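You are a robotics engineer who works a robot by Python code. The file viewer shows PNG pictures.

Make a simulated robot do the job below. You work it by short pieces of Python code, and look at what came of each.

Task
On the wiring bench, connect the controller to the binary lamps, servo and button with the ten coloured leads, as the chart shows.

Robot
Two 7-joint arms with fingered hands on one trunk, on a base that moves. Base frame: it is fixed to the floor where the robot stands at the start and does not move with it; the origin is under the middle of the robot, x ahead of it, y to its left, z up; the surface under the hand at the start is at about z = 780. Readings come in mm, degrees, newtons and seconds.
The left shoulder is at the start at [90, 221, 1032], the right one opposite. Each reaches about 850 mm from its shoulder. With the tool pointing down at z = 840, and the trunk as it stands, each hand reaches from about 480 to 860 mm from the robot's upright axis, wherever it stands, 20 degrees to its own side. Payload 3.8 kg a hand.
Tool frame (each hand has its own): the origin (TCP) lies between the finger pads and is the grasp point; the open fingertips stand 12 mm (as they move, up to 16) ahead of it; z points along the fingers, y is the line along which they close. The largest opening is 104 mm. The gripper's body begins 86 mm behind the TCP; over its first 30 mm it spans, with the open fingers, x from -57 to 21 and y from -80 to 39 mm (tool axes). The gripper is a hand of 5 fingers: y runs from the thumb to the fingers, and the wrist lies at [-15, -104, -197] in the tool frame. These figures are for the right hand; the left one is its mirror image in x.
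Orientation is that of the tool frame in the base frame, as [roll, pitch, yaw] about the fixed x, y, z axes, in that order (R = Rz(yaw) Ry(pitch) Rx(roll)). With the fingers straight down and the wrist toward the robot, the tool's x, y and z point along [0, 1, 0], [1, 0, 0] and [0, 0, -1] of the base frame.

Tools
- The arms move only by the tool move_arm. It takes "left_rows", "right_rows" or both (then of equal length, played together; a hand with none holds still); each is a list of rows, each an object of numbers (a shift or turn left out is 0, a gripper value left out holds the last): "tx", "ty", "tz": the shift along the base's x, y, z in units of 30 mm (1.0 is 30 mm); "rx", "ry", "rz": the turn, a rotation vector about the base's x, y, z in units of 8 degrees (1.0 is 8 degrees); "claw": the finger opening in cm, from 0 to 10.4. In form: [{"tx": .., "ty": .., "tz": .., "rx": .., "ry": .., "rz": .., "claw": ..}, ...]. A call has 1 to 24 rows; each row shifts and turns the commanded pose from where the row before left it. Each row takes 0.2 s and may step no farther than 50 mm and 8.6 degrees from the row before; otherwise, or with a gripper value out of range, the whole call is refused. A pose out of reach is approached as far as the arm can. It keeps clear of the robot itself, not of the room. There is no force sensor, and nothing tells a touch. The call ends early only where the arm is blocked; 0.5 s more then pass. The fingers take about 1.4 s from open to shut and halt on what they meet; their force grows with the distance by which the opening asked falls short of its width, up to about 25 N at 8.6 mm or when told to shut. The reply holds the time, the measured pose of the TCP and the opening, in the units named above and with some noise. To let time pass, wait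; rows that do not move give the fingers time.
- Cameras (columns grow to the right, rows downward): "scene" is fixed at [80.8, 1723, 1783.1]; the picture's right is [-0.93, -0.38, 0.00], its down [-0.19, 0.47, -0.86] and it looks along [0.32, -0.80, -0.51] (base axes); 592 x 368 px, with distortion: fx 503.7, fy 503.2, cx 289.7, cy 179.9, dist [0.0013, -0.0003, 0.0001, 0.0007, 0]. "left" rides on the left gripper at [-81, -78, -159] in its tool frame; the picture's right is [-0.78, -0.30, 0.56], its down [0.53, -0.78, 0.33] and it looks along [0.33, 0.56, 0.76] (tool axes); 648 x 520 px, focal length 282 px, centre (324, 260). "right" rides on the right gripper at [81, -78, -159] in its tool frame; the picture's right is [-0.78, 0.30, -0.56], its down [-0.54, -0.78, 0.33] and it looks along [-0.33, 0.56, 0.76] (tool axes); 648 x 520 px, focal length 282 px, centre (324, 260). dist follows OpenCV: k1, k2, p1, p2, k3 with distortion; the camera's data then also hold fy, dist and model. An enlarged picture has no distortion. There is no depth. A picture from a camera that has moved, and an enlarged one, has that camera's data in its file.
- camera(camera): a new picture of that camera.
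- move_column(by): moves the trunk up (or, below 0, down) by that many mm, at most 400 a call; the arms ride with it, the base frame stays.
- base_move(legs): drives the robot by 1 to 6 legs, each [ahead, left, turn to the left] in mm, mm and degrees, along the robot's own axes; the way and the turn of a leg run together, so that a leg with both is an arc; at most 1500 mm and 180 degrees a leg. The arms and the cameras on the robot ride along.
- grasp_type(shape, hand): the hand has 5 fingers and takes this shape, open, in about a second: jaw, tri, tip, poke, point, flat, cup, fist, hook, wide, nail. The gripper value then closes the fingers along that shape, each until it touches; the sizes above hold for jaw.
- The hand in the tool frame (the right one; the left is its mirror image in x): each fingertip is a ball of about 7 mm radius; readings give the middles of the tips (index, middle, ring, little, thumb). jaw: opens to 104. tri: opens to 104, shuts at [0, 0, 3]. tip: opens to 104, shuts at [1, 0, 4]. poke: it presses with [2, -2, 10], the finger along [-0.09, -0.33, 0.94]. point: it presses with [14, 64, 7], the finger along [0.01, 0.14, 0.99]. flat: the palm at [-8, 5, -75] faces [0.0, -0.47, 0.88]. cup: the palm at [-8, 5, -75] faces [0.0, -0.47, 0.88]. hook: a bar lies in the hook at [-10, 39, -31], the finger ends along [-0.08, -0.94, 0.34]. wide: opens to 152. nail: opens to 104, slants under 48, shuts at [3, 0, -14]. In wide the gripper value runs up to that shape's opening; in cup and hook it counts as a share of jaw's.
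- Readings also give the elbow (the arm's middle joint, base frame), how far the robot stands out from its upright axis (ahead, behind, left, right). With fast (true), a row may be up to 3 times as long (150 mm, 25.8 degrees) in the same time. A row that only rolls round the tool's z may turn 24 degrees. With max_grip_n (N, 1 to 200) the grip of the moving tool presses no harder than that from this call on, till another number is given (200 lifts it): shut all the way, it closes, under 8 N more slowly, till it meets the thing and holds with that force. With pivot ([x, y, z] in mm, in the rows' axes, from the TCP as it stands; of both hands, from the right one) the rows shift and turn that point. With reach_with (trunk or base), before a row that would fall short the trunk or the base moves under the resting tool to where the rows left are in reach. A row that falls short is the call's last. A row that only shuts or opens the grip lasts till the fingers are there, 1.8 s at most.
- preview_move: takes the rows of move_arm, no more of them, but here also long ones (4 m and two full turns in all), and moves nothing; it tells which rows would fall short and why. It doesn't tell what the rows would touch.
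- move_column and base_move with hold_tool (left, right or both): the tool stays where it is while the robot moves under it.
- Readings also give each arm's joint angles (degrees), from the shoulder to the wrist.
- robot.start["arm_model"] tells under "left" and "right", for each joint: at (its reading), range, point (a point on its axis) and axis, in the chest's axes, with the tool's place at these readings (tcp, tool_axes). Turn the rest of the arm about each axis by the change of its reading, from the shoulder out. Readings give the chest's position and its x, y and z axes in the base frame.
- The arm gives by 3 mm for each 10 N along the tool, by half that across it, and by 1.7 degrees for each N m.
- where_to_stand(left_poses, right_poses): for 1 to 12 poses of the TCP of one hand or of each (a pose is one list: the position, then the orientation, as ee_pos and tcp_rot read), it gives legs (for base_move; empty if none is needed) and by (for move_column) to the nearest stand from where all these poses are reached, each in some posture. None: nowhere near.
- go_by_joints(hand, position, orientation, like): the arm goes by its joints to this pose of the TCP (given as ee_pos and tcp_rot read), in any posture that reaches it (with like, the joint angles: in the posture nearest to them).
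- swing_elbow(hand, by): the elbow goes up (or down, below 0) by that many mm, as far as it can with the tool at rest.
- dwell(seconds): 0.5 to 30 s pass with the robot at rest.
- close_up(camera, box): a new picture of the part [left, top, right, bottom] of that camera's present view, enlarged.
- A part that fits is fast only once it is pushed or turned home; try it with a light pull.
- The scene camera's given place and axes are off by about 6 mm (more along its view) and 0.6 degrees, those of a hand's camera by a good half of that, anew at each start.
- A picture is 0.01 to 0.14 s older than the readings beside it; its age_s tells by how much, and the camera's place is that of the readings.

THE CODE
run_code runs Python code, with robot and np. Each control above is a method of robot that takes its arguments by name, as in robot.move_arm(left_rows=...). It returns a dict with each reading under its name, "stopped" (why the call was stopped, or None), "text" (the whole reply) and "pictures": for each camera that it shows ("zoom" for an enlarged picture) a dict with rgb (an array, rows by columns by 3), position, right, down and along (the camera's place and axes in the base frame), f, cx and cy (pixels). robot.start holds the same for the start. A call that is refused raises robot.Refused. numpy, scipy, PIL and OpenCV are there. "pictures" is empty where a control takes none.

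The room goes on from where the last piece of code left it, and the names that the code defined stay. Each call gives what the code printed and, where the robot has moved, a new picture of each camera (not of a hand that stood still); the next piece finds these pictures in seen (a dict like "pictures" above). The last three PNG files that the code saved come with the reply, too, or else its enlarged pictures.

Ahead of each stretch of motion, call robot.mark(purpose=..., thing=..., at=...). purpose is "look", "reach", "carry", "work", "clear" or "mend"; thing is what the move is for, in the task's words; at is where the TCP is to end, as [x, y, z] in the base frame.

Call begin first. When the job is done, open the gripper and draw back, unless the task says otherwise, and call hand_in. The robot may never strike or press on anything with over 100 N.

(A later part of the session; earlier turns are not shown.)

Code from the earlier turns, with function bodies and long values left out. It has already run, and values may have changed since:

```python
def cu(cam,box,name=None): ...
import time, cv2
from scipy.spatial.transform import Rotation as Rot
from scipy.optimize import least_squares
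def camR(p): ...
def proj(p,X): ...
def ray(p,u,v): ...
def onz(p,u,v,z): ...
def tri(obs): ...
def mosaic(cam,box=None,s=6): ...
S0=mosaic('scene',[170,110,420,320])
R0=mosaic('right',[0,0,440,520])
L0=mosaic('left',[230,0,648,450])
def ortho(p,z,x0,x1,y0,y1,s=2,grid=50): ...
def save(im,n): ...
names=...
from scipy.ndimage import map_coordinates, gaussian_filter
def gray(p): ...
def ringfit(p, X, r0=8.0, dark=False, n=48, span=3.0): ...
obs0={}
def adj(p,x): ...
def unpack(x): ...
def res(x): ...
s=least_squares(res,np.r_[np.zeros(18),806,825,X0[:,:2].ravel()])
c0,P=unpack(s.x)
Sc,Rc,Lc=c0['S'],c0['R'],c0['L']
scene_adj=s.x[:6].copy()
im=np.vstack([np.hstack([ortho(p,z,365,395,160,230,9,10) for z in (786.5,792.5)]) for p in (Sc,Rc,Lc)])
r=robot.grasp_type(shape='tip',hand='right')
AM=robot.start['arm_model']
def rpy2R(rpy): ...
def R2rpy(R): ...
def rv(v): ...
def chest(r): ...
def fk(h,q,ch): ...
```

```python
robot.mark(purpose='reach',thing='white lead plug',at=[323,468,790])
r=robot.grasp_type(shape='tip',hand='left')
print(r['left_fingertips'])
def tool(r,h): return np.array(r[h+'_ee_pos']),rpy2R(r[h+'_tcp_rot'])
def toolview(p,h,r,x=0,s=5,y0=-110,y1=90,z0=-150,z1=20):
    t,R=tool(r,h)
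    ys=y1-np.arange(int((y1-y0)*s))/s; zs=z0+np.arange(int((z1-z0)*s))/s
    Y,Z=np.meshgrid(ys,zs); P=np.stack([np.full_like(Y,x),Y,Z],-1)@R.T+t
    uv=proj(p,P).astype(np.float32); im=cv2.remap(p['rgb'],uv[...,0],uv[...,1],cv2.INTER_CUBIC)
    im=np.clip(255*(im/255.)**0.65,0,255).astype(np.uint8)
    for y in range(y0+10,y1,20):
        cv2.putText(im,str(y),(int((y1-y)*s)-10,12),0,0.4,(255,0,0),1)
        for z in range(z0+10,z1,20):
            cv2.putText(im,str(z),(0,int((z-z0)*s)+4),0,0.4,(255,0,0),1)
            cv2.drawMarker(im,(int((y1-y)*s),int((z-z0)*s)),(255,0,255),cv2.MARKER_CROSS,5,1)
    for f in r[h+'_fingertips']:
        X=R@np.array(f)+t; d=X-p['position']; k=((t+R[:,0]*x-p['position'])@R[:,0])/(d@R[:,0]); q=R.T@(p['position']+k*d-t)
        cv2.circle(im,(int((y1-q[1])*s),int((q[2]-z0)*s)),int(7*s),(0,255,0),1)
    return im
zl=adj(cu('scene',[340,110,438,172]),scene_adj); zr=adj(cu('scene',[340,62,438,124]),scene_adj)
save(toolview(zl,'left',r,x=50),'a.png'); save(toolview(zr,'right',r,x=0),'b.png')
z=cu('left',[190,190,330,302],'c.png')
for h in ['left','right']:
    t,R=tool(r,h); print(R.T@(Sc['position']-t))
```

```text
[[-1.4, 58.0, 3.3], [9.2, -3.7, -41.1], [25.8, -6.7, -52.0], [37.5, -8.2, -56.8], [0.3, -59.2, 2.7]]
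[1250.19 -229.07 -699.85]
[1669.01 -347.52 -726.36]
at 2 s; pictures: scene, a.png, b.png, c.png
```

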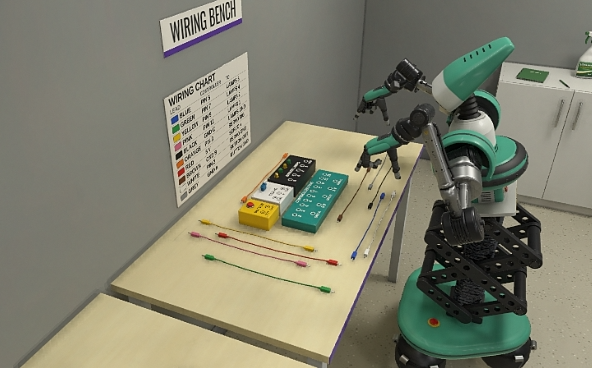

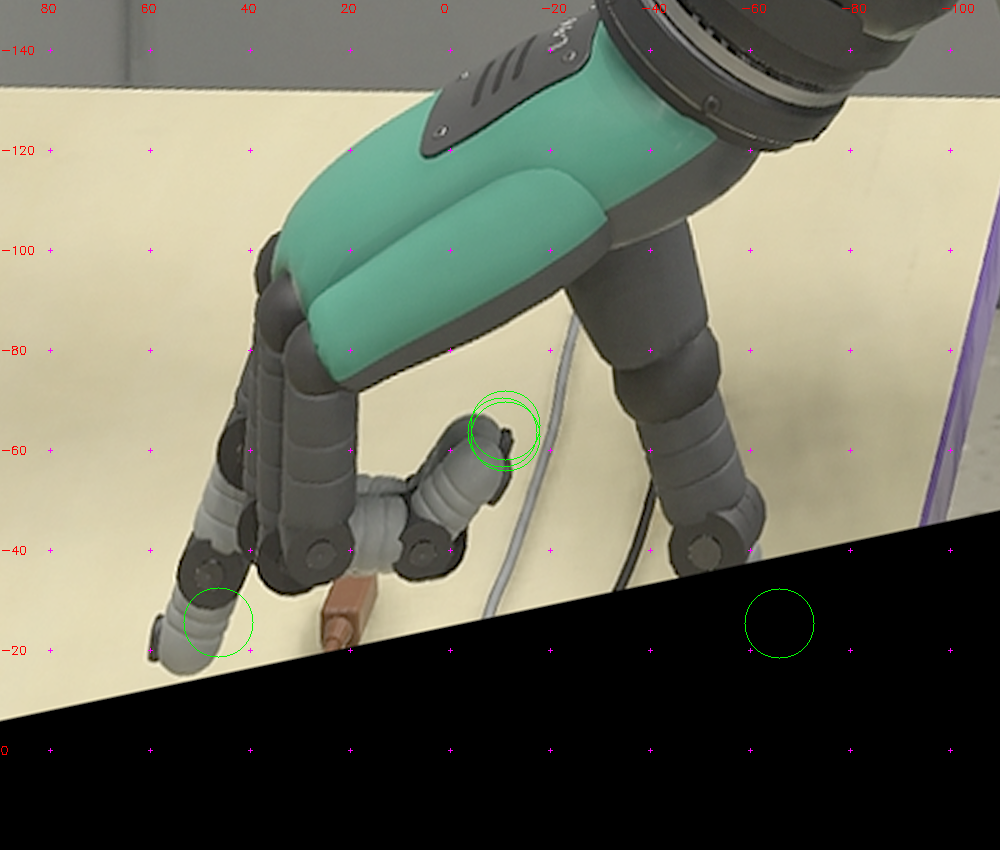

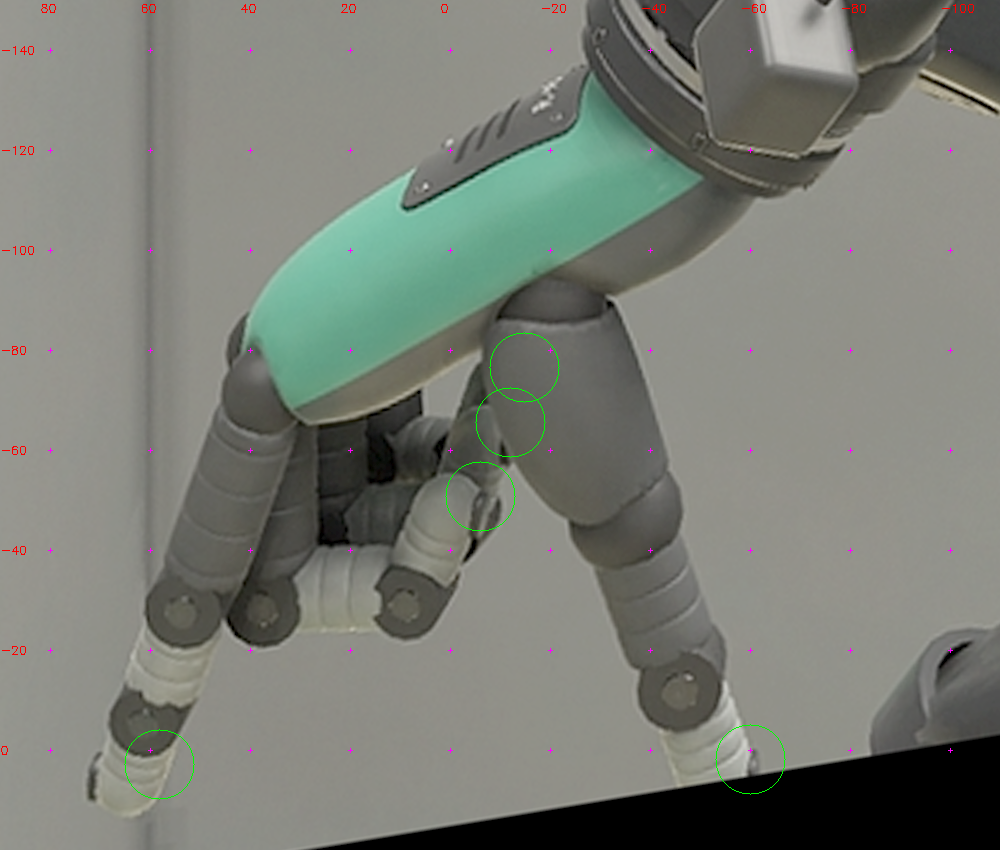

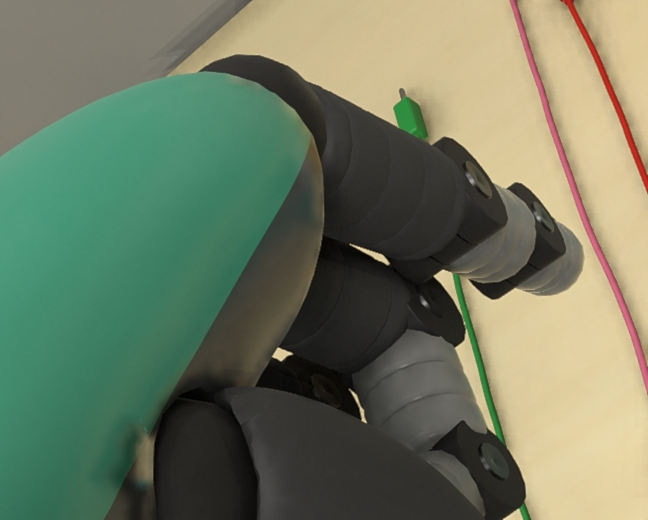

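```python
rr=robot.camera(camera='left'); print(rr.keys())
state=r
def crop(p,X,half=14,s=10):
    # virtual view centred on X, s px per mm; returns image and a picture dict
    X=np.array(X,float); d=X-p['position']; D=np.linalg.norm(d); a=d/D
    up=np.array([0,0,1.]) if abs(a[2])<0.97 else np.array([1.,0,0])
    rt=np.cross(a,up); rt/=np.linalg.norm(rt); dn=np.cross(a,rt)
    hw,hh=(half,half) if np.isscalar(half) else half
    W,H=int(2*hw*s),int(2*hh*s)
    q=dict(position=p['position'],right=rt,down=dn,along=a,f=D*s,cx=W/2,cy=H/2)
    U,V=np.meshgrid(np.arange(W),np.arange(H))
    P=X+((U-W/2)/s)[...,None]*rt+((V-H/2)/s)[...,None]*dn
    uv=proj(p,P).astype(np.float32)
    q['rgb']=cv2.remap(p['rgb'],uv[...,0],uv[...,1],cv2.INTER_CUBIC)
    return q
RAW={k:robot.camera(camera=k)['pictures'][k] for k in ['scene','left','right']}
def zoomat(cam,X,base=None,s=6):
    base=base or RAW[cam]; W,H=(592,368) if cam=='scene' else (648,520)
    u,v=proj(base,X); tw,th=W/s,H/s
    l=np.clip(u-tw/2,0,W-tw); t=np.clip(v-th/2,0,H-th)
    return robot.close_up(camera=cam,box=[float(l),float(t),float(l+tw),float(t+th)])['pictures']['zoom']
FT={};ims=[]
for h in ['left','right']:
    t,R=tool(r,h); row=[]
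    for cam in ['scene',h]:
        for fi in (0,4):
            X=R@np.array(r[h+'_fingertips'][fi])+t
            z=zoomat(cam,X); q=crop(z,X,17,10); FT[h,cam,fi]=(z,q,X)
            im=np.clip(255*(q['rgb']/255.)**0.7,0,255).astype(np.uint8); cv2.circle(im,(170,170),70,(0,255,0),1); row.append(im)
    ims.append(np.hstack(row))
save(np.vstack(ims),'a.png')
```

```text
dict_keys(['stopped', 'text', 'taken', 'pictures'])
at 2 s; pictures: a.png
```

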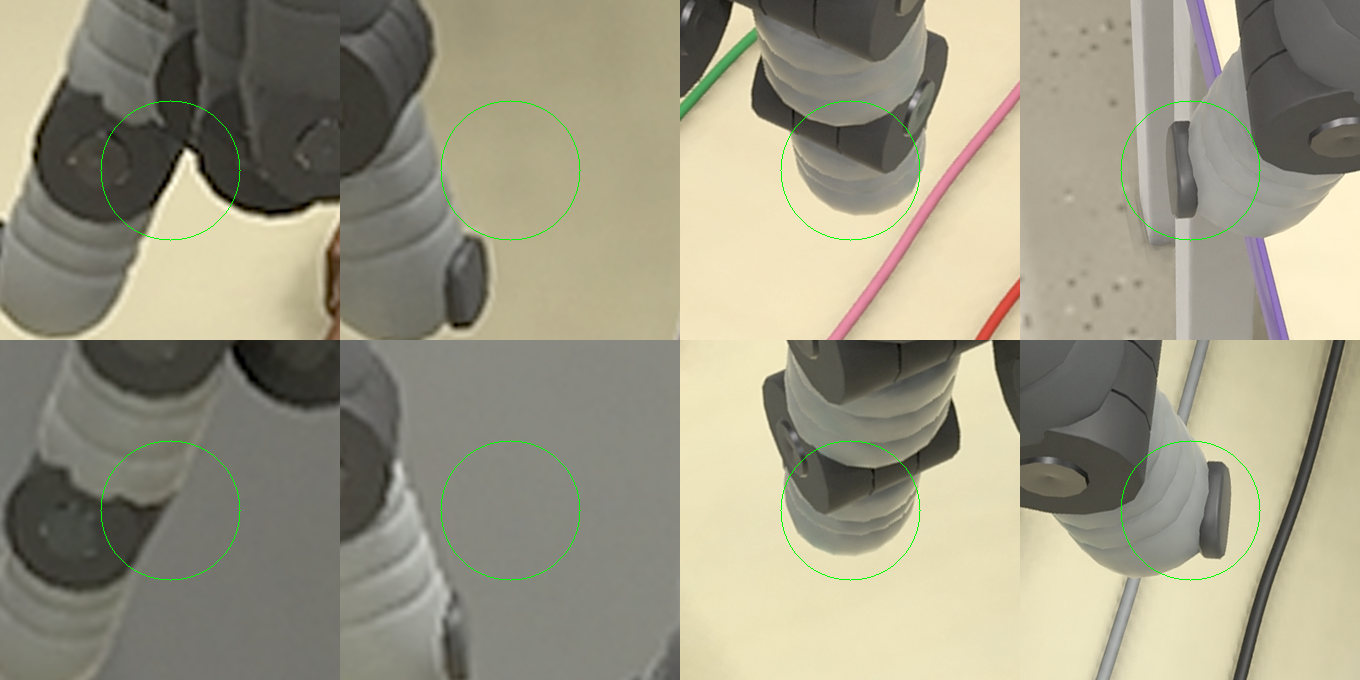

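```python
def grid(im,step=50):
    im=im.copy()
    for x in range(0,im.shape[1],step):
        for y in range(0,im.shape[0],step): cv2.drawMarker(im,(x,y),(255,0,255),cv2.MARKER_CROSS,5,1)
    return im
def gam(im,g=0.7): return np.clip(255*(im/255.)**g,0,255).astype(np.uint8)
guess={('left','scene',0):(65,265),('left','scene',4):(55,275),('left','left',0):(180,148),('left','left',4):(228,168),
       ('right','scene',0):(50,280),('right','scene',4):(50,290),('right','right',0):(172,148),('right','right',4):(118,168)}
ims=[];FQ={}
for h in ['left','right']:
    row=[]
    for cam in ['scene',h]:
        for fi in (0,4):
            z,q,X=FT[h,cam,fi]; u,v=guess[h,cam,fi]
            Y=X+q['right']*(u-170)/10+q['down']*(v-170)/10
            q2=crop(z,Y,11,15); FQ[h,cam,fi]=q2
            im=gam(q2['rgb']); cv2.circle(im,(165,165),int(6.7*15),(0,255,0),1); row.append(grid(im))
    ims.append(np.hstack(row))
save(np.vstack(ims),'a.png')
```

```text
at 2 s; pictures: a.png
```

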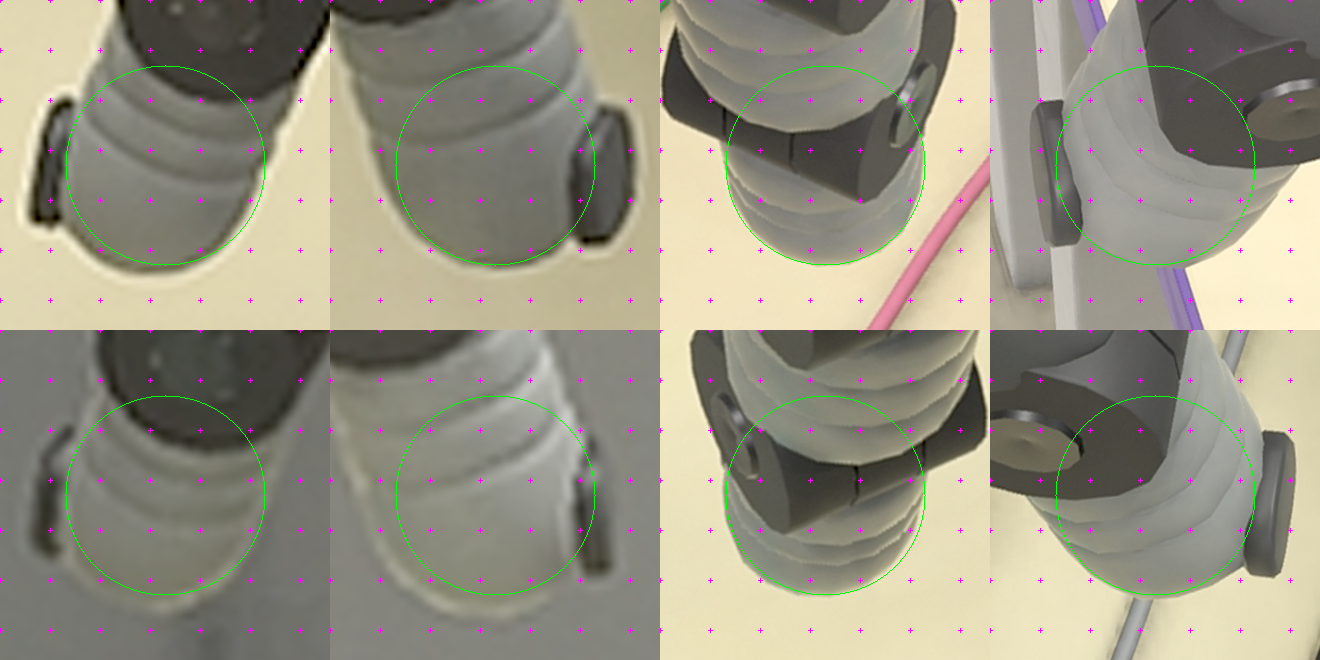

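```python
cen={('left','scene',0):(157,170),('left','scene',4):(160,166),('left','left',0):(165,165),('left','left',4):(168,168),
       ('right','scene',0):(157,183),('right','scene',4):(150,187),('right','right',0):(165,163),('right','right',4):(160,168)}
K={'scene':'S','left':'L','right':'R'}
def res2(x,sig=0.4):
    r_=[res(x)]
    for (h,cam,fi),(u,v) in cen.items():
        off={'scene':0,'right':6,'left':12}[cam]
        q=adj(FQ[h,cam,fi],x[off:off+6]); X=FT[h,cam,fi][2]
        r_.append((proj(q,X)-[u,v])/15/sig)
    return np.concatenate(r_)
s2=least_squares(res2,s.x)
print(s2.x[:20].reshape(-1)); print(np.std(s2.fun[:150])*0.3); print(s2.fun[-16:].reshape(-1,2)*0.4); print(s2.fun[150:168])
c2,P2=unpack(s2.x); print(P2[[0,9,15,24]])
for h,p in [('left',L0),('right',R0)]:
    t,R=tool(robot.start,h); print(h,R.T@(p['position']-t), camR(p)@R)
```

```text
[ -5.48  -0.45   3.81  -0.32   0.12  -0.17  -5.1    1.57   3.12  -0.06   0.13   0.14  -7.08  -1.27   3.57   0.01  -0.18  -0.12 816.   835.82]
0.07175117868637643
[[-0.44  0.31]
 [ 0.7   0.1 ]
 [ 0.85  0.54]
 [-0.21 -0.67]
 [-0.33  0.03]
 [ 0.4  -0.8 ]
 [-1.32  0.52]
 [ 0.86 -0.81]]
[-1.37 -0.11  0.95 -0.79  0.3  -0.42 -2.55  0.78  1.56 -0.25  0.53  0.57 -3.54 -0.63  1.79  0.06 -0.71 -0.48]
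[[589.83 389.42 816.  ]
 [584.    84.03 816.  ]
 [684.75 442.65 835.82]
 [677.2   45.07 835.82]]
left [ -80.48  -77.78 -157.62] [[-0.78 -0.29  0.56]
 [ 0.53 -0.78  0.33]
 [ 0.34  0.56  0.76]]
right [  81.    -78.98 -158.56] [[-0.78  0.3  -0.56]
 [-0.54 -0.78  0.33]
 [-0.33  0.56  0.76]]
at 2 s; pictures: none, as the robot has not moved
```

```python
ZUP=np.array([0,0,1.])
def hdir(a): return np.array([np.cos(np.radians(a)),np.sin(np.radians(a)),0.])
def orient(h,s,p,m,beta):
    b=np.radians(beta); p=np.array(p,float); m=np.array(m,float)
    sg=s if h=='right' else -s
    z=p*np.cos(b)-m*np.sin(b); x=sg*(p*np.sin(b)+m*np.cos(b))
    return np.array([x,np.cross(z,x),z]).T
def Rpick(h,s,az,beta): return orient(h,s,hdir(az),ZUP,beta)
def Rins(h,s,az,beta): return orient(h,s,-ZUP,hdir(az),beta)
def rodr(a,t):
    Kk=np.array([[0,-a[2],a[1]],[a[2],0,-a[0]],[-a[1],a[0],0]]); return np.eye(3)+np.sin(t)*Kk+(1-np.cos(t))*Kk@Kk
ARM={h:dict(a=np.array(AM[h]['axis'])/np.linalg.norm(AM[h]['axis'],axis=1)[:,None],p=np.array(AM[h]['point']),q0=np.array(AM[h]['at']),lim=np.array(AM[h]['range']),tcp=np.array(AM[h]['tcp']),T=Rot.from_matrix(np.array(AM[h]['tool_axes']).T).as_matrix()) for h in AM}
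def fk(h,q,ch):
    m=ARM[h]; R=ch[1].copy(); t=ch[0].copy(); pts=np.zeros((7,3));axs=np.zeros((7,3))
    for i in range(7):
        a=m['a'][i]; p=m['p'][i]; pts[i]=R@p+t; axs[i]=R@a
        Ri=rodr(a,np.radians(q[i]-m['q0'][i])); t=R@(p-Ri@p)+t; R=R@Ri
    return R@m['tcp']+t,R@m['T'],pts,axs
def logR(R):
    return cv2.Rodrigues(R)[0].ravel()
def ik(h,X,Rg,q,ch,n=40,null=1.0):
    q=np.array(q,float); lim=ARM[h]['lim']; mid=lim.mean(1); hw=(lim[:,1]-lim[:,0])/2
    for it in range(n):
        p,R,pts,ax=fk(h,q,ch); e=np.r_[(X-p)/200,logR(Rg@R.T)]
        J=np.vstack([np.cross(ax,p-pts).T/200,ax.T]); Ji=J.T@np.linalg.inv(J@J.T+1e-3*np.eye(6))
        u=(q-mid)/hw; g=-u**5*0.4*(null if it<n-6 else 0)
        dq=Ji@e+(np.eye(7)-Ji@J)@g; m=np.abs(dq).max()
        if m>0.3: dq*=0.3/m
        q=np.clip(q+np.degrees(dq),lim[:,0],lim[:,1])
    p,R,pts,ax=fk(h,q,ch); err=np.linalg.norm(X-p)+200*np.linalg.norm(logR(Rg@R.T))
    return q,err,np.min(np.minimum(q-lim[:,0],lim[:,1]-q)),pts
CH0=chest(r)
def chest_at(bx,by,hd=0,dz=0):
    Rz=rv([0,0,hd]); return Rz@(CH0[0]-[0.8,-1.6,0])+[bx,by,dz],Rz@CH0[1]
def follow(h,poses,q,ch,nn=8):
    out=[];X0,R0_=fk(h,q,ch)[:2]
    for X,Rg in poses:
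        X=np.array(X,float); w=logR(Rg@R0_.T); worst=0
        for k in range(1,nn+1):
            q,err,mg,pts=ik(h,X0+(X-X0)*k/nn,cv2.Rodrigues(w*k/nn)[0]@R0_,q,ch,n=12); worst=max(worst,err)
        out.append((q,worst,mg,pts)); X0,R0_=X,Rg
    return out
PL={'blue':([353,104],-90,[356,492],90)}
def P6(X,R): return [float(v) for v in [*X,*R2rpy(R)]]
beta=42
rp=[([353,106,792],Rpick('right',-1,-90,beta)),([685,205,855],Rins('right',-1,-90,beta))]
lp=[([356,490,792],Rpick('left',-1,90,beta)),([592,288,835],Rins('left',-1,90,beta))]
for bx,by,dz in [(0,200,0),(-60,250,0),(-100,250,0),(0,250,150)]:
    print(bx,by,dz)
    for h,ps in [('right',rp),('left',lp)]:
        for q,w,mg,pts in follow(h,ps,r[h+'_joint angles'],chest_at(bx,by,0,dz)): print('  ',h,q.round(),round(w,1),round(mg),'elbow',pts[3].round(),'wrist',pts[5].round())
print(robot.where_to_stand(right_poses=[P6(*p) for p in rp],left_poses=[P6(*p) for p in lp])['text'])
print(robot.where_to_stand(right_poses=[P6(*p) for p in rp[:1]],left_poses=[P6(*p) for p in lp[:1]])['text'])
print(robot.where_to_stand(right_poses=[P6(*p) for p in rp[1:]],left_poses=[P6(*p) for p in lp[1:]])['text'])
```

```text
0 200 0
   right [ 139.   -6. -124.  129.  -94.   99.  -71.] 0.0 15 elbow [ 341.   35. 1173.] wrist [249. 243. 935.]
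   right [ 100.   36.  -87.   84. -105.   35. -111.] 0.0 59 elbow [ 342. -165. 1004.] wrist [581.  62. 991.]
   left [ -37.  137.   30.  144.   44. -105.   93.] 232.0 0 elbow [ 283.  613. 1144.] wrist [309. 364. 930.]
   left [-43. 130.  42. 110.  68. -11.  94.] 78.3 17 elbow [ 274.  634. 1118.] wrist [488. 431. 972.]
-60 250 0
   right [ 137.    8. -130.  129. -108.   98.  -81.] 0.0 15 elbow [ 290.   11. 1165.] wrist [249. 243. 935.]
   right [  97.   31.  -81.   65.  -89.   38. -137.] 0.0 35 elbow [291. -95. 993.] wrist [581.  62. 991.]
   left [ -45.  147.   44.  140.   52. -103.   89.] 116.7 0 elbow [ 264.  615. 1135.] wrist [252. 353. 935.]
   left [-52. 143.  51.  95.  83. -12.  83.] 0.0 4 elbow [ 264.  632. 1107.] wrist [488. 431. 972.]
-100 250 0
   right [ 134.   12. -130.  123. -113.   98.  -89.] 0.0 17 elbow [ 255.   -6. 1151.] wrist [249. 242. 935.]
   right [  96.   21.  -75.   46.  -83.   41. -151.] 0.0 21 elbow [269. -46. 990.] wrist [581.  62. 991.]
   left [ -46.  146.   45.  133.   51. -100.   83.] 69.4 1 elbow [ 225.  618. 1130.] wrist [252. 353. 935.]
   left [-59. 146.  58.  83. 105. -15.  58.] 0.0 1 elbow [ 240.  617. 1083.] wrist [488. 431. 972.]
0 250 150
   right [ 111.   -4. -142.  120. -119.  101.  -63.] 0.0 5 elbow [ 380.   69. 1182.] wrist [249. 243. 935.]
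   right [  87.   36.  -93.   75. -100.   18. -126.] 0.0 46 elbow [ 327. -119. 1098.] wrist [581.  62. 991.]
   left [ -5.  25. -37. 130. -52. -93.  21.] 274.3 14 elbow [ 14. 581. 920.] wrist [252. 353. 935.]
   left [ 30.  14. -18.  98.  39. -56.  31.] 0.0 37 elbow [181. 536. 911.] wrist [488. 431. 972.]
legs: [[0.0, 0.0, 15.0]]
by: 0.0
legs: [[0.0, 0.0, 15.0]]
by: 0.0
legs: [[75.0, 75.0, 0.0]]
by: 0.0
at 2 s; pictures: scene
```

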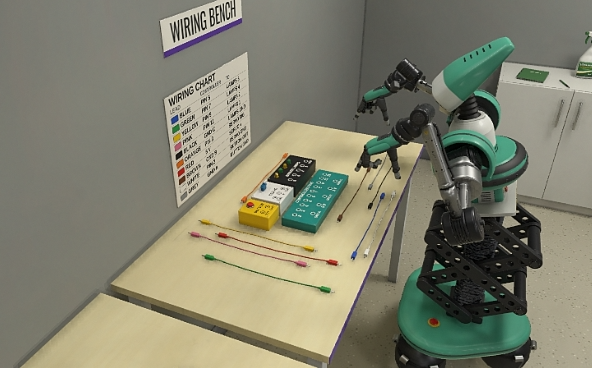

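```python
rng=np.random.default_rng(0)
def allik(h,X,Rg,ch,N=40):
    lim=ARM[h]['lim']; sols=[]
    for k in range(N):
        q,err,mg,pts=ik(h,np.array(X,float),Rg,rng.uniform(lim[:,0]*0.9,lim[:,1]*0.9),ch,n=70)
        if err<1 and not any(np.abs(q-s_[0]).max()<15 for s_ in sols): sols.append((q,mg,pts))
    return sorted(sols,key=lambda s_:-s_[1])
t=time.time()
for bx,by in [(-60,250)]:
  for h,ps in [('right',rp),('left',lp)]:
    for X,Rg in ps:
        print(h,X)
        for q,mg,pts in allik(h,X,Rg,chest_at(bx,by))[:6]: print('   ',q.round(),round(mg),'elbow',pts[3].round())
print(time.time()-t)
print('left start')
for q,mg,pts in allik('left',*tool(r,'left'),CH0)[:6]: print('   ',q.round(),round(mg),'elbow',pts[3].round())
def mkrows(X0,R0_,way,claw=None,step=45,rot=8.0):
    # way: list of (X,R[,claw]); straight segments
    rows=[]; X0=np.array(X0,float)
    for w_ in way:
        X=np.array(w_[0],float); Rg=w_[1]; d=X-X0; w=np.degrees(logR(Rg@R0_.T))
        n=max(1,int(np.ceil(max(np.linalg.norm(d)/step,np.linalg.norm(w)/rot))))
        for k in range(n):
            row=dict(tx=d[0]/n/30,ty=d[1]/n/30,tz=d[2]/n/30,rx=w[0]/n/8,ry=w[1]/n/8,rz=w[2]/n/8)
            if len(w_)>2: row['claw']=w_[2]
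            rows.append({a:float(b) for a,b in row.items()})
        X0,R0_=X,Rg
    return rows
off=np.array([60,-250,0])
pv=robot.preview_move(left_rows=mkrows(*tool(r,'left'),[(lp[0][0]+off+[0,0,80],lp[0][1]),(lp[0][0]+off,lp[0][1])]))
print(pv)
pv=robot.preview_move(right_rows=mkrows(*tool(r,'right'),[(rp[0][0]+off+[0,0,80],rp[0][1]),(rp[0][0]+off,rp[0][1])]))
print(pv)
```

```text
right [353, 106, 792]
    [ 137.    8. -131.  129. -108.   98.  -81.] 15 elbow [ 290.   11. 1166.]
    [ 134.   11. -129.  129.   70. -102.   98.] 13 elbow [ 295.   -1. 1151.]
    [  8. -12. -40. 129. -73. -98. -13.] 11 elbow [ 12. 108. 750.]
    [  4. -16. -39. 129. 104.  92. 165.] 7 elbow [ -6. 131. 759.]
right [685, 205, 855]
    [ 85.  27. -59.  65.  76. -48.  41.] 50 elbow [287. -81. 947.]
    [ 74.  18. -34.  65.  58. -59.  35.] 41 elbow [281. -42. 901.]
    [  95.   31.  -77.   65.  -91.   39. -137.] 35 elbow [291. -94. 985.]
left [356, 490, 792]
    [  1. -13. -24. 140. 116.  85. 156.] 4 elbow [-20. 394. 754.]
    [  5.  -4. -26. 140. -60. -93. -20.] 4 elbow [ -2. 438. 742.]
    [ 135.   33. -136.  140. -127.  103.  -90.] 4 elbow [ 264.  615. 1135.]
    [ 123.   41. -126.  140.   44. -111.   82.] 4 elbow [ 259.  648. 1083.]
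    [ -46.  147.   44.  140.   52. -103.   89.] 0 elbow [ 264.  617. 1133.]
left [592, 288, 835]
    [ 59.  28. -35.  95.  52. -61.  51.] 49 elbow [228. 596. 855.]
    [ 70.  38. -52.  95.  60. -51.  59.] 49 elbow [237. 634. 903.]
    [ 84.  44. -71.  95.  67. -41.  66.] 49 elbow [246. 655. 955.]
    [  92.   45.  -81.   95. -110.   37. -112.] 49 elbow [250. 659. 980.]
    [-52. 143.  51.  95.  83. -12.  83.] 4 elbow [ 264.  632. 1107.]
    [-51. 143.  49.  95. -96.  11. -97.] 4 elbow [ 265.  629. 1112.]
5.693769693374634
left start
    [ 99. 123. -39. 115. 115. -91.   3.] 24 elbow [ -49.  477. 1073.]
    [ 148.  -14.   71.  115. -103. -106. -104.] 9 elbow [ 301.  177. 1231.]
    [149. -15.  72. 115.  76. 105.  77.] 8 elbow [ 297.  175. 1235.]
    [ 76. 144. -36. 115. -44.  71. 169.] 3 elbow [ -93.  406. 1168.]
    [ -23.   73.  102.  115.   98. -114.   10.] 1 elbow [ 49. 509. 994.]
    [ -22.   73.  101.  115.  -83.  115. -170.] 0 elbow [ 51. 509. 993.]
{'stopped': None, 'text': 'left hand would fall short: row 4, 5, 6, 7, 8, 9, 10 (row 4: joint 4 at its end (1 is at the shoulder); short by 36.0 mm and 5.0 degrees; another posture of the arm reaches the last pose; with reach_with the robot looks for a place from which the rows are in reach)\nleft fingertips at the last pose, as now bent (base frame): [[475.0, 242.0, 789.0], [412.0, 215.0, 826.0], [409.0, 219.0, 845.0], [407.0, 224.0, 857.0], [358.0, 242.0, 790.0]]', 'left hand would fall short': 'row 4, 5, 6, 7, 8, 9, 10 (row 4: joint 4 at its end (1 is at the shoulder); short by 36.0 mm and 5.0 degrees; another posture of the arm reaches the last pose; with reach_with the robot looks for a place from which the rows are in reach)', 'left fingertips at the last pose, as now bent (base frame)': [[475.0, 242.0, 789.0], [412.0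, 215.0, 826.0], [409.0, 219.0, 845.0], [407.0, 224.0, 857.0], [358.0, 242.0, 790.0]], 'pictures': {}}
{'stopped': None, 'text': 'every row is in reach\nright fingertips at the last pose, as now bent (base frame): [[470.0, -145.0, 790.0], [408.0, -115.0, 830.0], [405.0, -120.0, 847.0], [404.0, -123.0, 861.0], [352.0, -146.0, 790.0]]', 'every row is in reach': '', 'right fingertips at the last pose, as now bent (base frame)': [[470.0, -145.0, 790.0], [408.0, -115.0, 830.0], [405.0, -120.0, 847.0], [404.0, -123.0, 861.0], [352.0, -146.0, 790.0]], 'pictures': {}}
at 2 s; pictures: scene
```

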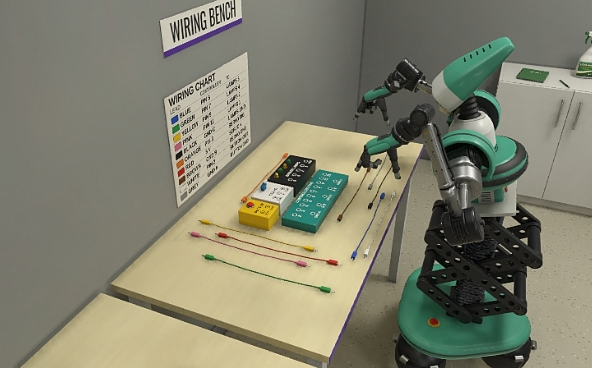

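```python
st=r
LOG=[]
def show(st,hs=('left','right')):
    print('t',st['clock'],'stopped',st['stopped'],'base',st['robot x, y, heading'],'chest',st['chest position'])
    for h in hs: print(' ',h,st[h+'_ee_pos'],st[h+'_tcp_rot'],'open',st[h+'_opening'],'q',np.round(st[h+'_joint angles']),'elbow',np.round(st[h+'_elbow']))
def upd(r_):
    global st
    st=r_; LOG.append({k:v for k,v in r_.items() if k!='pictures'})
    if r_['stopped'] or 'short' in r_['text']: print('!!',r_['stopped'],[l for l in r_['text'].split('\n') if 'short' in l])
    return r_
robot.mark(purpose='reach',thing='blue lead, right plug',at=[350,108,870])
upd(robot.base_move(legs=[[-100,250,0]])); show(st)
Rg=Rpick('right',-1,-91,42)
rows=mkrows(*tool(st,'right'),[([350,108,870],Rg,2.6)],step=30,rot=6)
print(len(rows),robot.preview_move(right_rows=rows)['text'])
```

```text
t 4.5 stopped None base [-100.4, 242.4, -0.2] chest [-47.8, 245.4, 1042.5]
  left [211.8, 718.1, 1084.2] [180.0, 0.2, 89.8] open 103.6 q [ -19.   74.   99.  115.   97. -115.   10.] elbow [-45. 752. 990.]
  right [327.1, 297.2, 1055.7] [-179.9, 0.0, 89.9] open 103.9 q [ 123.   14.  -66.  108. -104.  114.  -92.] elbow [ 265.  -20. 1132.]
9 every row is in reach
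right fingertips at the last pose, as now bent (base frame): [[408.0, 107.0, 869.0], [347.0, 138.0, 909.0], [344.0, 133.0, 926.0], [343.0, 130.0, 940.0], [290.0, 108.0, 870.0]]
at 5 s; pictures: scene, right, left
```

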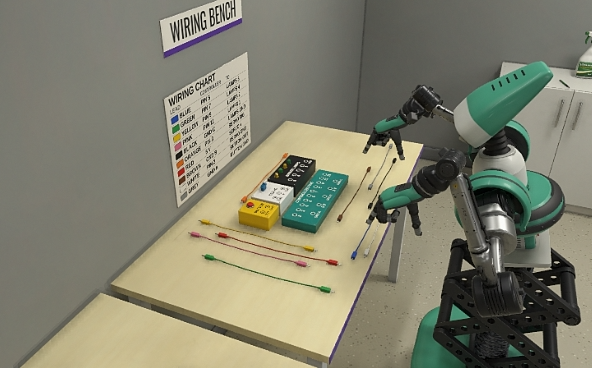

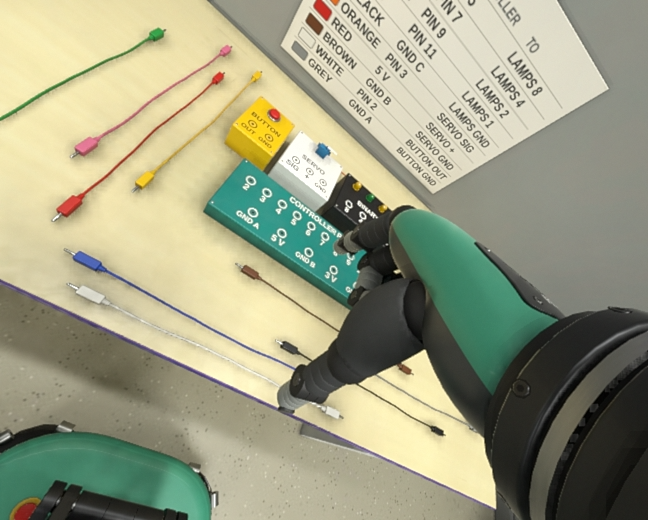

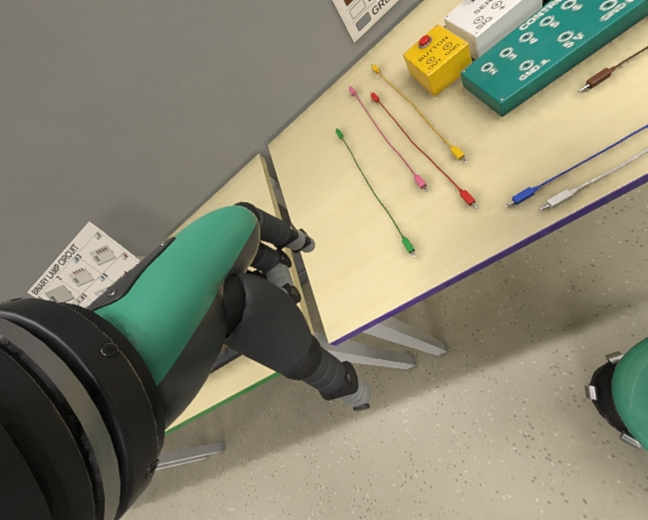

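```python
def adjc(p,x):
    q=dict(p); C=camR(p); q['position']=p['position']+x[:3]@C
    C2=(Rot.from_matrix(C.T).as_matrix()@rv(x[3:6])).T
    q['right'],q['down'],q['along']=C2
    return q
def base2cam(p,x): C=camR(p); return np.r_[C@x[:3],C@x[3:6]]
CAL={'scene':base2cam(S0,s2.x[:6]),'right':base2cam(R0,s2.x[6:12]),'left':base2cam(L0,s2.x[12:18])}
SOCK=dict(zip(names,P2.copy()))
DARK=['OUT','BG','SIG','S+','SG']
def grab(cam,pts,pad=12):
    # 6x picture round the given points, calibrated; 'raw' keeps the given camera data
    b=robot.camera(camera=cam)['pictures'][cam]; bc=adjc(b,CAL[cam]); pts=np.atleast_2d(np.array(pts,float))
    uv=proj(bc,pts); D=np.min(np.linalg.norm(pts-b['position'],axis=1)); m=pad*b['f']/D*1.3
    W,H=(592,368) if cam=='scene' else (648,520)
    lo=uv.min(0)-m; hi=uv.max(0)+m; sz=np.maximum(hi-lo,[W/6-5,H/6-5]); c=(lo+hi)/2
    lo=np.clip(c-sz/2,0,np.maximum([W,H]-sz,0)); hi=lo+sz
    p=mosaic(cam,[*lo,*hi]); q=adjc(p,CAL[cam]); q['raw']={k:p[k] for k in ['position','right','down','along','f','cx','cy']}; q['cam']=cam
    return q
def rings(p,nms,span=2.5,verbose=False):
    o={}
    H,W=p['rgb'].shape[:2]
    for nm in nms:
        u,v=proj(p,SOCK[nm])
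        if not(10<u<W-10 and 10<v<H-10): continue
        X,rad,sd,ok=ringfit(p,SOCK[nm],7.8,dark=nm in DARK,span=span+1.2)
        X,rad,sd,ok=ringfit(p,X,7.8,dark=nm in DARK,span=1.8)
        good=sd<0.13 and ok>0.55 and abs(rad-7.8)<0.35
        if verbose: print(nm,X-SOCK[nm],round(rad,2),round(sd,2),round(ok,2),good)
        if good: o[nm]=proj(p,X)
    return o
VIEWS=[]
for k,cam,p in [('S','scene',S0),('R','right',R0),('L','left',L0)]:
    VIEWS.append(dict(cam=cam,raw={a:p[a] for a in ['position','right','down','along','f','cx','cy']},obs={n:obs0[k,n] for n in names},base=0))
pr=grab('right',[SOCK[n] for n in ['P2','OUT','GA','GB','L8','P7']]); o1=rings(pr,names,verbose=True)
pl=grab('left',[SOCK[n] for n in ['P2','OUT','GA','GB','SIG','P5']]); o2=rings(pl,names,verbose=True)
z=cu('right',[280,0,610,200],'a.png')
```

```text
P2 [-0.65  1.27  0.  ] 7.55 0.02 1.0 True
P3 [-0.66  1.36  0.  ] 7.55 0.02 1.0 True
P4 [-0.68  1.45  0.  ] 7.55 0.02 1.0 True
P5 [-0.7   1.53  0.  ] 7.55 0.02 1.0 True
P6 [-0.74  1.63  0.  ] 7.55 0.01 1.0 True
P7 [-0.76  1.71  0.  ] 7.55 0.01 1.0 True
P8 [ 3.42 -1.63  0.  ] 8.52 1.07 0.62 False
P9 [1.01 2.17 0.  ] 8.47 0.73 0.81 False
GA [-0.48  1.39  0.  ] 7.56 0.01 1.0 True
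5V [-0.53  1.53  0.  ] 7.56 0.02 1.0 True
GB [-0.56  1.7   0.  ] 7.61 0.04 1.0 True
OUT [-0.97  0.95  0.  ] 7.54 0.02 1.0 True
BG [-0.96  1.07  0.  ] 7.59 0.04 1.0 True
SIG [-0.98  1.26  0.  ] 7.54 0.02 1.0 True
S+ [-1.    1.36  0.  ] 7.55 0.01 1.0 True
SG [-1.01  1.46  0.  ] 7.54 0.01 1.0 True
L8 [-1.06  1.64  0.  ] 7.49 0.06 1.0 True
P2 [0.06 0.08 0.  ] 7.59 0.02 1.0 True
P3 [0.04 0.04 0.  ] 7.59 0.02 1.0 True
P4 [ 0.01 -0.01  0.  ] 7.59 0.02 1.0 True
P5 [-0.01 -0.08  0.  ] 7.59 0.02 1.0 True
P6 [-0.04 -0.11  0.  ] 7.57 0.04 0.83 True
GA [-0.    0.08  0.  ] 7.58 0.01 1.0 True
5V [-0.05 -0.03  0.  ] 7.59 0.02 1.0 True
GB [0.29 0.46 0.  ] 7.24 0.44 1.0 False
OUT [ 0.23 -0.12  0.  ] 7.57 0.02 1.0 True
BG [ 0.23 -0.15  0.  ] 7.62 0.04 1.0 True
SIG [ 0.2  -0.24  0.  ] 7.58 0.02 1.0 True
S+ [ 0.18 -0.29  0.  ] 7.57 0.01 1.0 True
at 5 s; pictures: a.png
```

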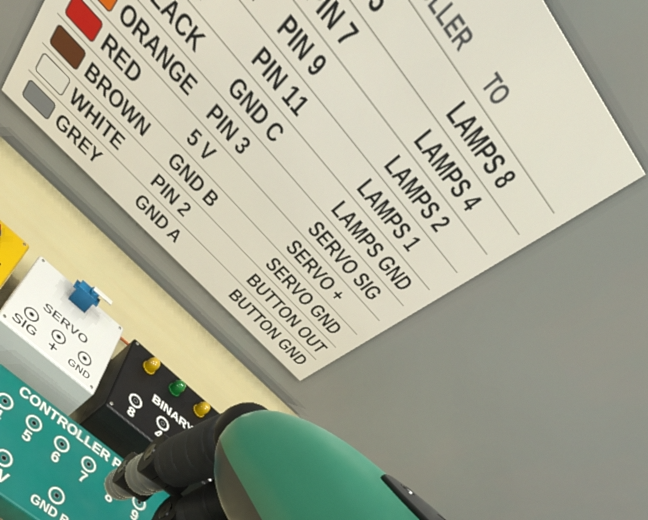

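```python
RR=7.55
def rings(p,nms,verbose=False):
    o={}; H,W=p['rgb'].shape[:2]
    for nm in nms:
        u,v=proj(p,SOCK[nm])
        if not(10<u<W-10 and 10<v<H-10) or (SOCK[nm]-p['position'])@p['along']<20: continue
        best=None
        for sp in (1.8,3.6):
            X,rad,sd,ok=ringfit(p,SOCK[nm],RR,dark=nm in DARK,span=sp)
            X,rad,sd,ok=ringfit(p,X,RR,dark=nm in DARK,span=1.8)
            good=sd<0.11 and ok>0.55 and abs(rad-RR)<0.2
            if good: break
        if verbose: print(nm,X-SOCK[nm],round(rad,2),round(sd,2),round(ok,2),good)
        if good: o[nm]=proj(p,X)
    return o
def addview(p,o,base):
    VIEWS.append(dict(cam=p['cam'],raw=p['raw'],obs=o,base=base))
addview(pr,o1,1); addview(pl,o2,1)
def fib(n):
    i=np.arange(n)+0.5; ph=np.arccos(1-2*i/n); th=np.pi*(1+5**.5)*i
    return np.c_[np.cos(th)*np.sin(ph),np.sin(th)*np.sin(ph),np.cos(ph)]
FB=fib(160)
DIM=dict(L=28.,W=12.,H=12.,r=1.3,pin=14.,pr=1.6,rel=8.,r1=3.5,r2=2.5)
def plugparts(D):
    # plug frame: z toward the pin, y the pinch line, x the other side
    hb=np.array([D['H']/2,D['W']/2,D['L']/2])-D['r']
    body=np.sign(FB)*hb+FB*D['r']
    th=np.arange(24)*np.pi/12; c=np.c_[np.cos(th),np.sin(th),0*th]; ez=np.array([0,0,1.])
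    pin=np.vstack([c*D['pr']+ez*D['L']/2,c*D['pr']+ez*(D['L']/2+D['pin']-1.4),c*0.8+ez*(D['L']/2+D['pin'])])
    rel=np.vstack([c*D['r1']-ez*D['L']/2,c*D['r2']-ez*(D['L']/2+D['rel'])])
    return [body,pin,rel]
def contour(p,X,R,parts,step=0.8):
    hulls=[]
    for P in parts:
        uv=proj(p,P@R.T+X); idx=cv2.convexHull(uv.astype(np.float32),returnPoints=False).ravel(); hulls.append((idx,uv))
    sc=p['f']/((X-p['position'])@p['along']); out=[]
    for k,(idx,uv) in enumerate(hulls):
        V=uv[idx]; c=V.mean(0); P=parts[k][idx]; seg=np.linalg.norm(np.roll(V,-1,0)-V,axis=1); cum=np.r_[0,np.cumsum(seg)]
        for s_ in np.arange(0.3,cum[-1],step*sc):
            i=np.searchsorted(cum,s_,side='right')-1; j=(i+1)%len(V); a=(s_-cum[i])/max(seg[i],1e-9)
            q=V[i]*(1-a)+V[j]*a; n=np.array([V[j,1]-V[i,1],V[i,0]-V[j,0]])/max(seg[i],1e-9)
            if n@(q-c)<0: n=-n
            if any(cv2.pointPolygonTest(hulls[m][1][hulls[m][0]].astype(np.float32),(float(q[0]),float(q[1])),True)>-0.7*sc for m in range(len(parts)) if m!=k): continue
            out.append((k,P[i]*(1-a)+P[j]*a,q,n))
    return out,sc
def colimg(p):
    if 'c' not in p:
        c=gaussian_filter(p['rgb'].astype(np.float32),(0.8,0.8,0)); p['c']=c
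    return p['c']
def occluded(p,P,sph,mg=0.8):
    if sph is None or len(sph)==0: return np.zeros(len(P),bool)
    C=sph[:,:3]-p['position']; d=P-p['position']; L=np.linalg.norm(d,axis=1); d=d/L[:,None]
    t=d@C.T; dist=np.sqrt(np.maximum((C**2).sum(1)[None]-t**2,0))
    return ((dist<sph[:,3]+mg)&(t<L[:,None]+3)&(t>0)).any(1)
def edges(p,X,R,parts,rng_,sph=None,use=(0,2),step=0.8):
    cs,sc=contour(p,X,R,parts,step); cs=[c for c in cs if c[0] in use]
    if not cs: return None
    P=np.array([c[1] for c in cs]);q=np.array([c[2] for c in cs]);n=np.array([c[3] for c in cs])
    H,W=p['rgb'].shape[:2]
    ok=~occluded(p,P@R.T+X,sph)&(q[:,0]>8)&(q[:,1]>8)&(q[:,0]<W-8)&(q[:,1]<H-8)
    P,q,n=P[ok],q[ok],n[ok]
    if len(P)<3: return None
    ds=0.5; s_=np.arange(-int(rng_*sc/ds)-4,int(rng_*sc/ds)+5)*ds; c=colimg(p); tg=np.c_[-n[:,1],n[:,0]]
    I=0
    for o in (-1,0,1):
        uv=q[:,None]+s_[None,:,None]*n[:,None]+o*0.25*sc*tg[:,None]
        I=I+np.stack([map_coordinates(c[...,k],[uv[...,1],uv[...,0]],order=1,mode='nearest') for k in range(3)],-1)/3
    G=np.linalg.norm(I[:,2:]-I[:,:-2],axis=2); ss=s_[1:-1]
    Gw=G*np.exp(-0.5*(ss/(rng_*sc*0.9))**2)
    j=np.clip(Gw.argmax(1),1,G.shape[1]-2); ar=np.arange(len(j)); a,b,c_=G[ar,j-1],G[ar,j],G[ar,j+1]
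    off=ss[j]+ds*np.clip(0.5*(a-c_)/np.minimum(a-2*b+c_,-1e-6),-1,1)
    w=np.clip((b-2)/8,0,1)*(b>=a)*(b>=c_)
    return P,q+off[:,None]*n,n,w,sc
def fitplug(ps,X,R,sph=None,sigX=(4,4,4),sigR=(6,6,6),sched=(3,2,1.2,0.8,0.6),D=None,use=(0,2)):
    # prior sigmas are in the plug frame
    parts=plugparts(D or DIM); X0=np.array(X,float); R0_=R.copy(); x=np.zeros(6); sg=np.r_[sigX,sigR]
    pose=lambda x:(X0+R0_@x[:3],R0_@rv(x[3:]))
    for rg in sched:
        E=[(p,edges(p,*pose(x),parts,rg,sph,use)) for p in ps]; E=[(p,e) for p,e in E if e is not None]
        def f(x):
            X,R=pose(x)
            return np.concatenate([(((proj(p,e[0]@R.T+X)-e[1])*e[2]).sum(1)/e[4])*e[3]/0.3 for p,e in E]+[x/sg])
        so=least_squares(f,x,loss='cauchy',f_scale=max(rg*0.9,0.6)); x=so.x
    X,R=pose(x); r_=so.fun[:-6]*0.3; cov=np.linalg.inv(so.jac.T@so.jac)
    return X,R,dict(n=[int(((e[3]>0.5)).sum()) for p,e in E],mad=float(np.median(np.abs(r_[r_!=0]))) if (r_!=0).any() else -1,sd=np.sqrt(np.diag(cov)),dx=x)
def overlay(p,X,R,half=(33,22),s=6,extra=None,g=0.8,center=None,D=None):
    q=crop(p,X+R[:,2]*3 if center is None else center,half,s); im=gam(q['rgb'],g)
    for k,P,uv,n in contour(q,X,R,plugparts(D or DIM),step=1.0)[0]:
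        cv2.circle(im,(int(round(uv[0]*16)),int(round(uv[1]*16))),12,(0,255,255) if k!=1 else (255,0,255),-1,cv2.LINE_AA,4)
    for Y in ([] if extra is None else extra):
        u,v=proj(q,Y); cv2.drawMarker(im,(int(round(u)),int(round(v))),(255,0,0),cv2.MARKER_CROSS,7,1)
    return im
def Rflat(az): z=hdir(az); x=-ZUP; return np.array([x,np.cross(z,x),z]).T
Sc,Rc,Lc=adjc(S0,CAL['scene']),adjc(R0,CAL['right']),adjc(L0,CAL['left'])
ims=[]
for X,az in [([371.5,193,792],89),([450,309,792],89)]:
    X,R,inf=fitplug([Sc,Rc,Lc],X,Rflat(az)); print(X,R[:,2],R[:,0],inf)
    ims.append(np.hstack([overlay(p,X,R,(28,20),8) for p in (Sc,Rc,Lc)]))
save(np.vstack(ims),'a.png')
```

```text
[372.71 193.18 786.19] [ 0.02  1.   -0.01] [ 0.07 -0.01 -1.  ] {'n': [54, 89, 100], 'mad': 0.048638980110270284, 'sd': array([0.21, 0.06, 0.08, 0.24, 0.96, 0.46]), 'dx': array([ 5.81, -1.21,  0.2 ,  0.28,  0.76, -3.86])}
[451.92 308.53 786.67] [ 0.02  1.   -0.02] [ 0.06 -0.02 -1.  ] {'n': [46, 103, 78], 'mad': 0.08241917018105864, 'sd': array([0.21, 0.07, 0.11, 0.31, 0.87, 0.54]), 'dx': array([ 5.33, -1.92, -0.44, -0.09,  1.09, -3.43])}
at 5 s; pictures: a.png
```

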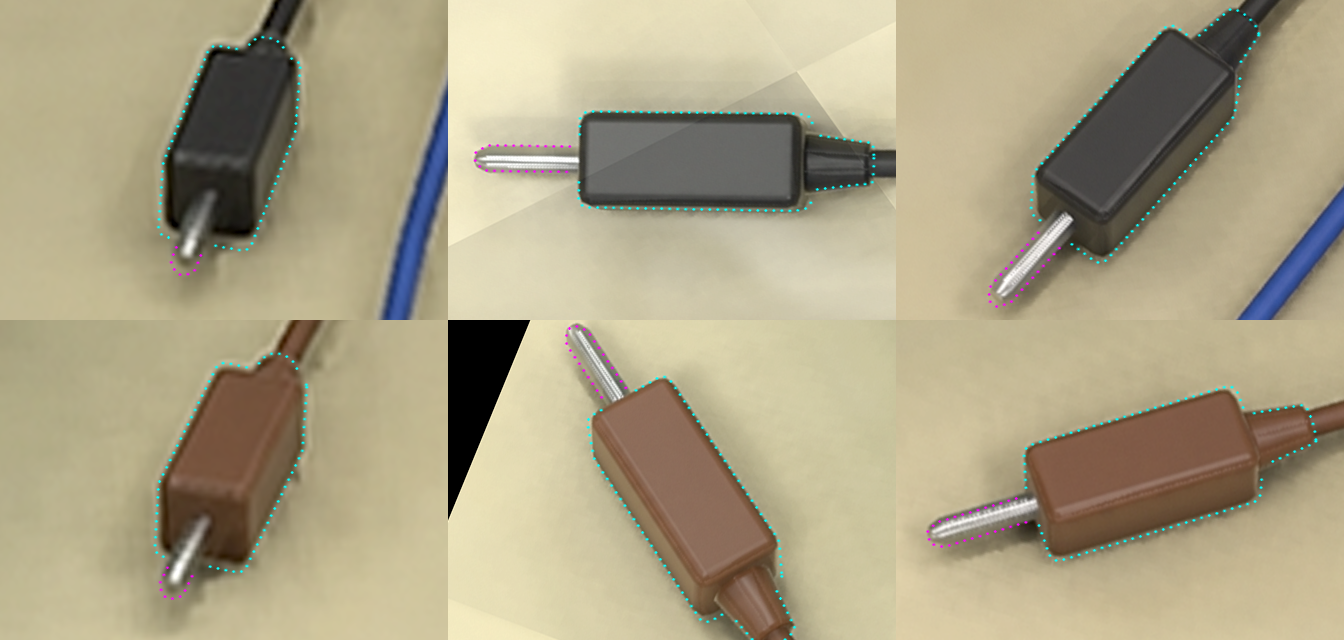

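```python
def fitdims(items,D,zc):
    D=dict(D); keys=['L','W','H','r','rel','r1','r2']
    x=np.r_[[D[k] for k in keys],zc,np.array([[*X[:2],az] for ps,X,az in items]).ravel()]
    for rg in (2.5,2,1.2,0.8,0.6,0.6):
        D.update(zip(keys,x[:7])); parts=plugparts(D); E=[]
        allp=np.vstack(parts)
        for i,(ps,_,_) in enumerate(items):
            a=x[8+3*i:11+3*i]
            for p in ps:
                e=edges(p,np.r_[a[:2],x[7]],Rflat(a[2]),parts,rg)
                if e is not None: E.append((i,p,e))
        D0=dict(D)
        def warp(P,D1):
            P=P.copy(); isrel=(P[:,2]<-D0['L']/2-1e-6)
            hb0=np.array([D0['H'],D0['W'],D0['L']])/2-D0['r']; hb1=np.array([D1['H'],D1['W'],D1['L']])/2-D1['r']
            core=np.clip(P,-hb0,hb0); Q=core*hb1/hb0+(P-core)*D1['r']/D0['r']
            a=(-P[:,2]-D0['L']/2)/D0['rel']; k=(D1['r1']*(1-a)+D1['r2']*a)/(D0['r1']*(1-a)+D0['r2']*a)
            Q2=np.c_[P[:,:2]*k[:,None],-D1['L']/2-a*D1['rel']]
            return np.where(isrel[:,None],Q2,Q)
        def f(x):
            D1=dict(zip(keys,x[:7])); o=[]
            for i,p,e in E:
                a=x[8+3*i:11+3*i]
                o.append(((proj(p,warp(e[0],D1)@Rflat(a[2]).T+np.r_[a[:2],x[7]])-e[1])*e[2]).sum(1)/e[4]*e[3]/0.3)
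            return np.concatenate(o)
        so=least_squares(f,x,loss='cauchy',f_scale=max(rg*0.9,0.6)); x=so.x
    D.update(zip(keys,x[:7])); return D,x[7],x[8:].reshape(-1,3),np.median(np.abs(so.fun))*0.3
items=[([Sc,Rc,Lc],[372.5,193],89),([Sc,Rc,Lc],[452,308.5],89),([Sc,Rc],[348,107],-91),([Sc,Lc],[350,490],89),([Sc,Lc],[401,548],179)]
D,zc,A,mad=fitdims(items,dict(DIM,H=11,W=11.5),787); print(D,zc,A,mad)
ims=[]
for (ps,_,_),a in list(zip(items,A))[:2]:
    ims.append(np.hstack([overlay(p,np.r_[a[:2],zc],Rflat(a[2]),(28,20),8,D=D) for p in ps]))
save(np.vstack(ims),'a.png')
```

```text
{'L': np.float64(27.712893019641562), 'W': np.float64(11.808458616174788), 'H': np.float64(12.041958391930216), 'r': np.float64(1.8944444456564116), 'pin': 14.0, 'pr': 1.6, 'rel': np.float64(8.064987183581158), 'r1': np.float64(3.7507076784211537), 'r2': np.float64(2.606944727637788)} 787.0005753936185 [[372.48 193.29  88.91]
 [451.85 308.73  89.12]
 [346.87 108.93 -90.52]
 [350.5  490.35  89.69]
 [400.81 548.4  180.94]] 0.027979098430742384
at 5 s; pictures: a.png
```

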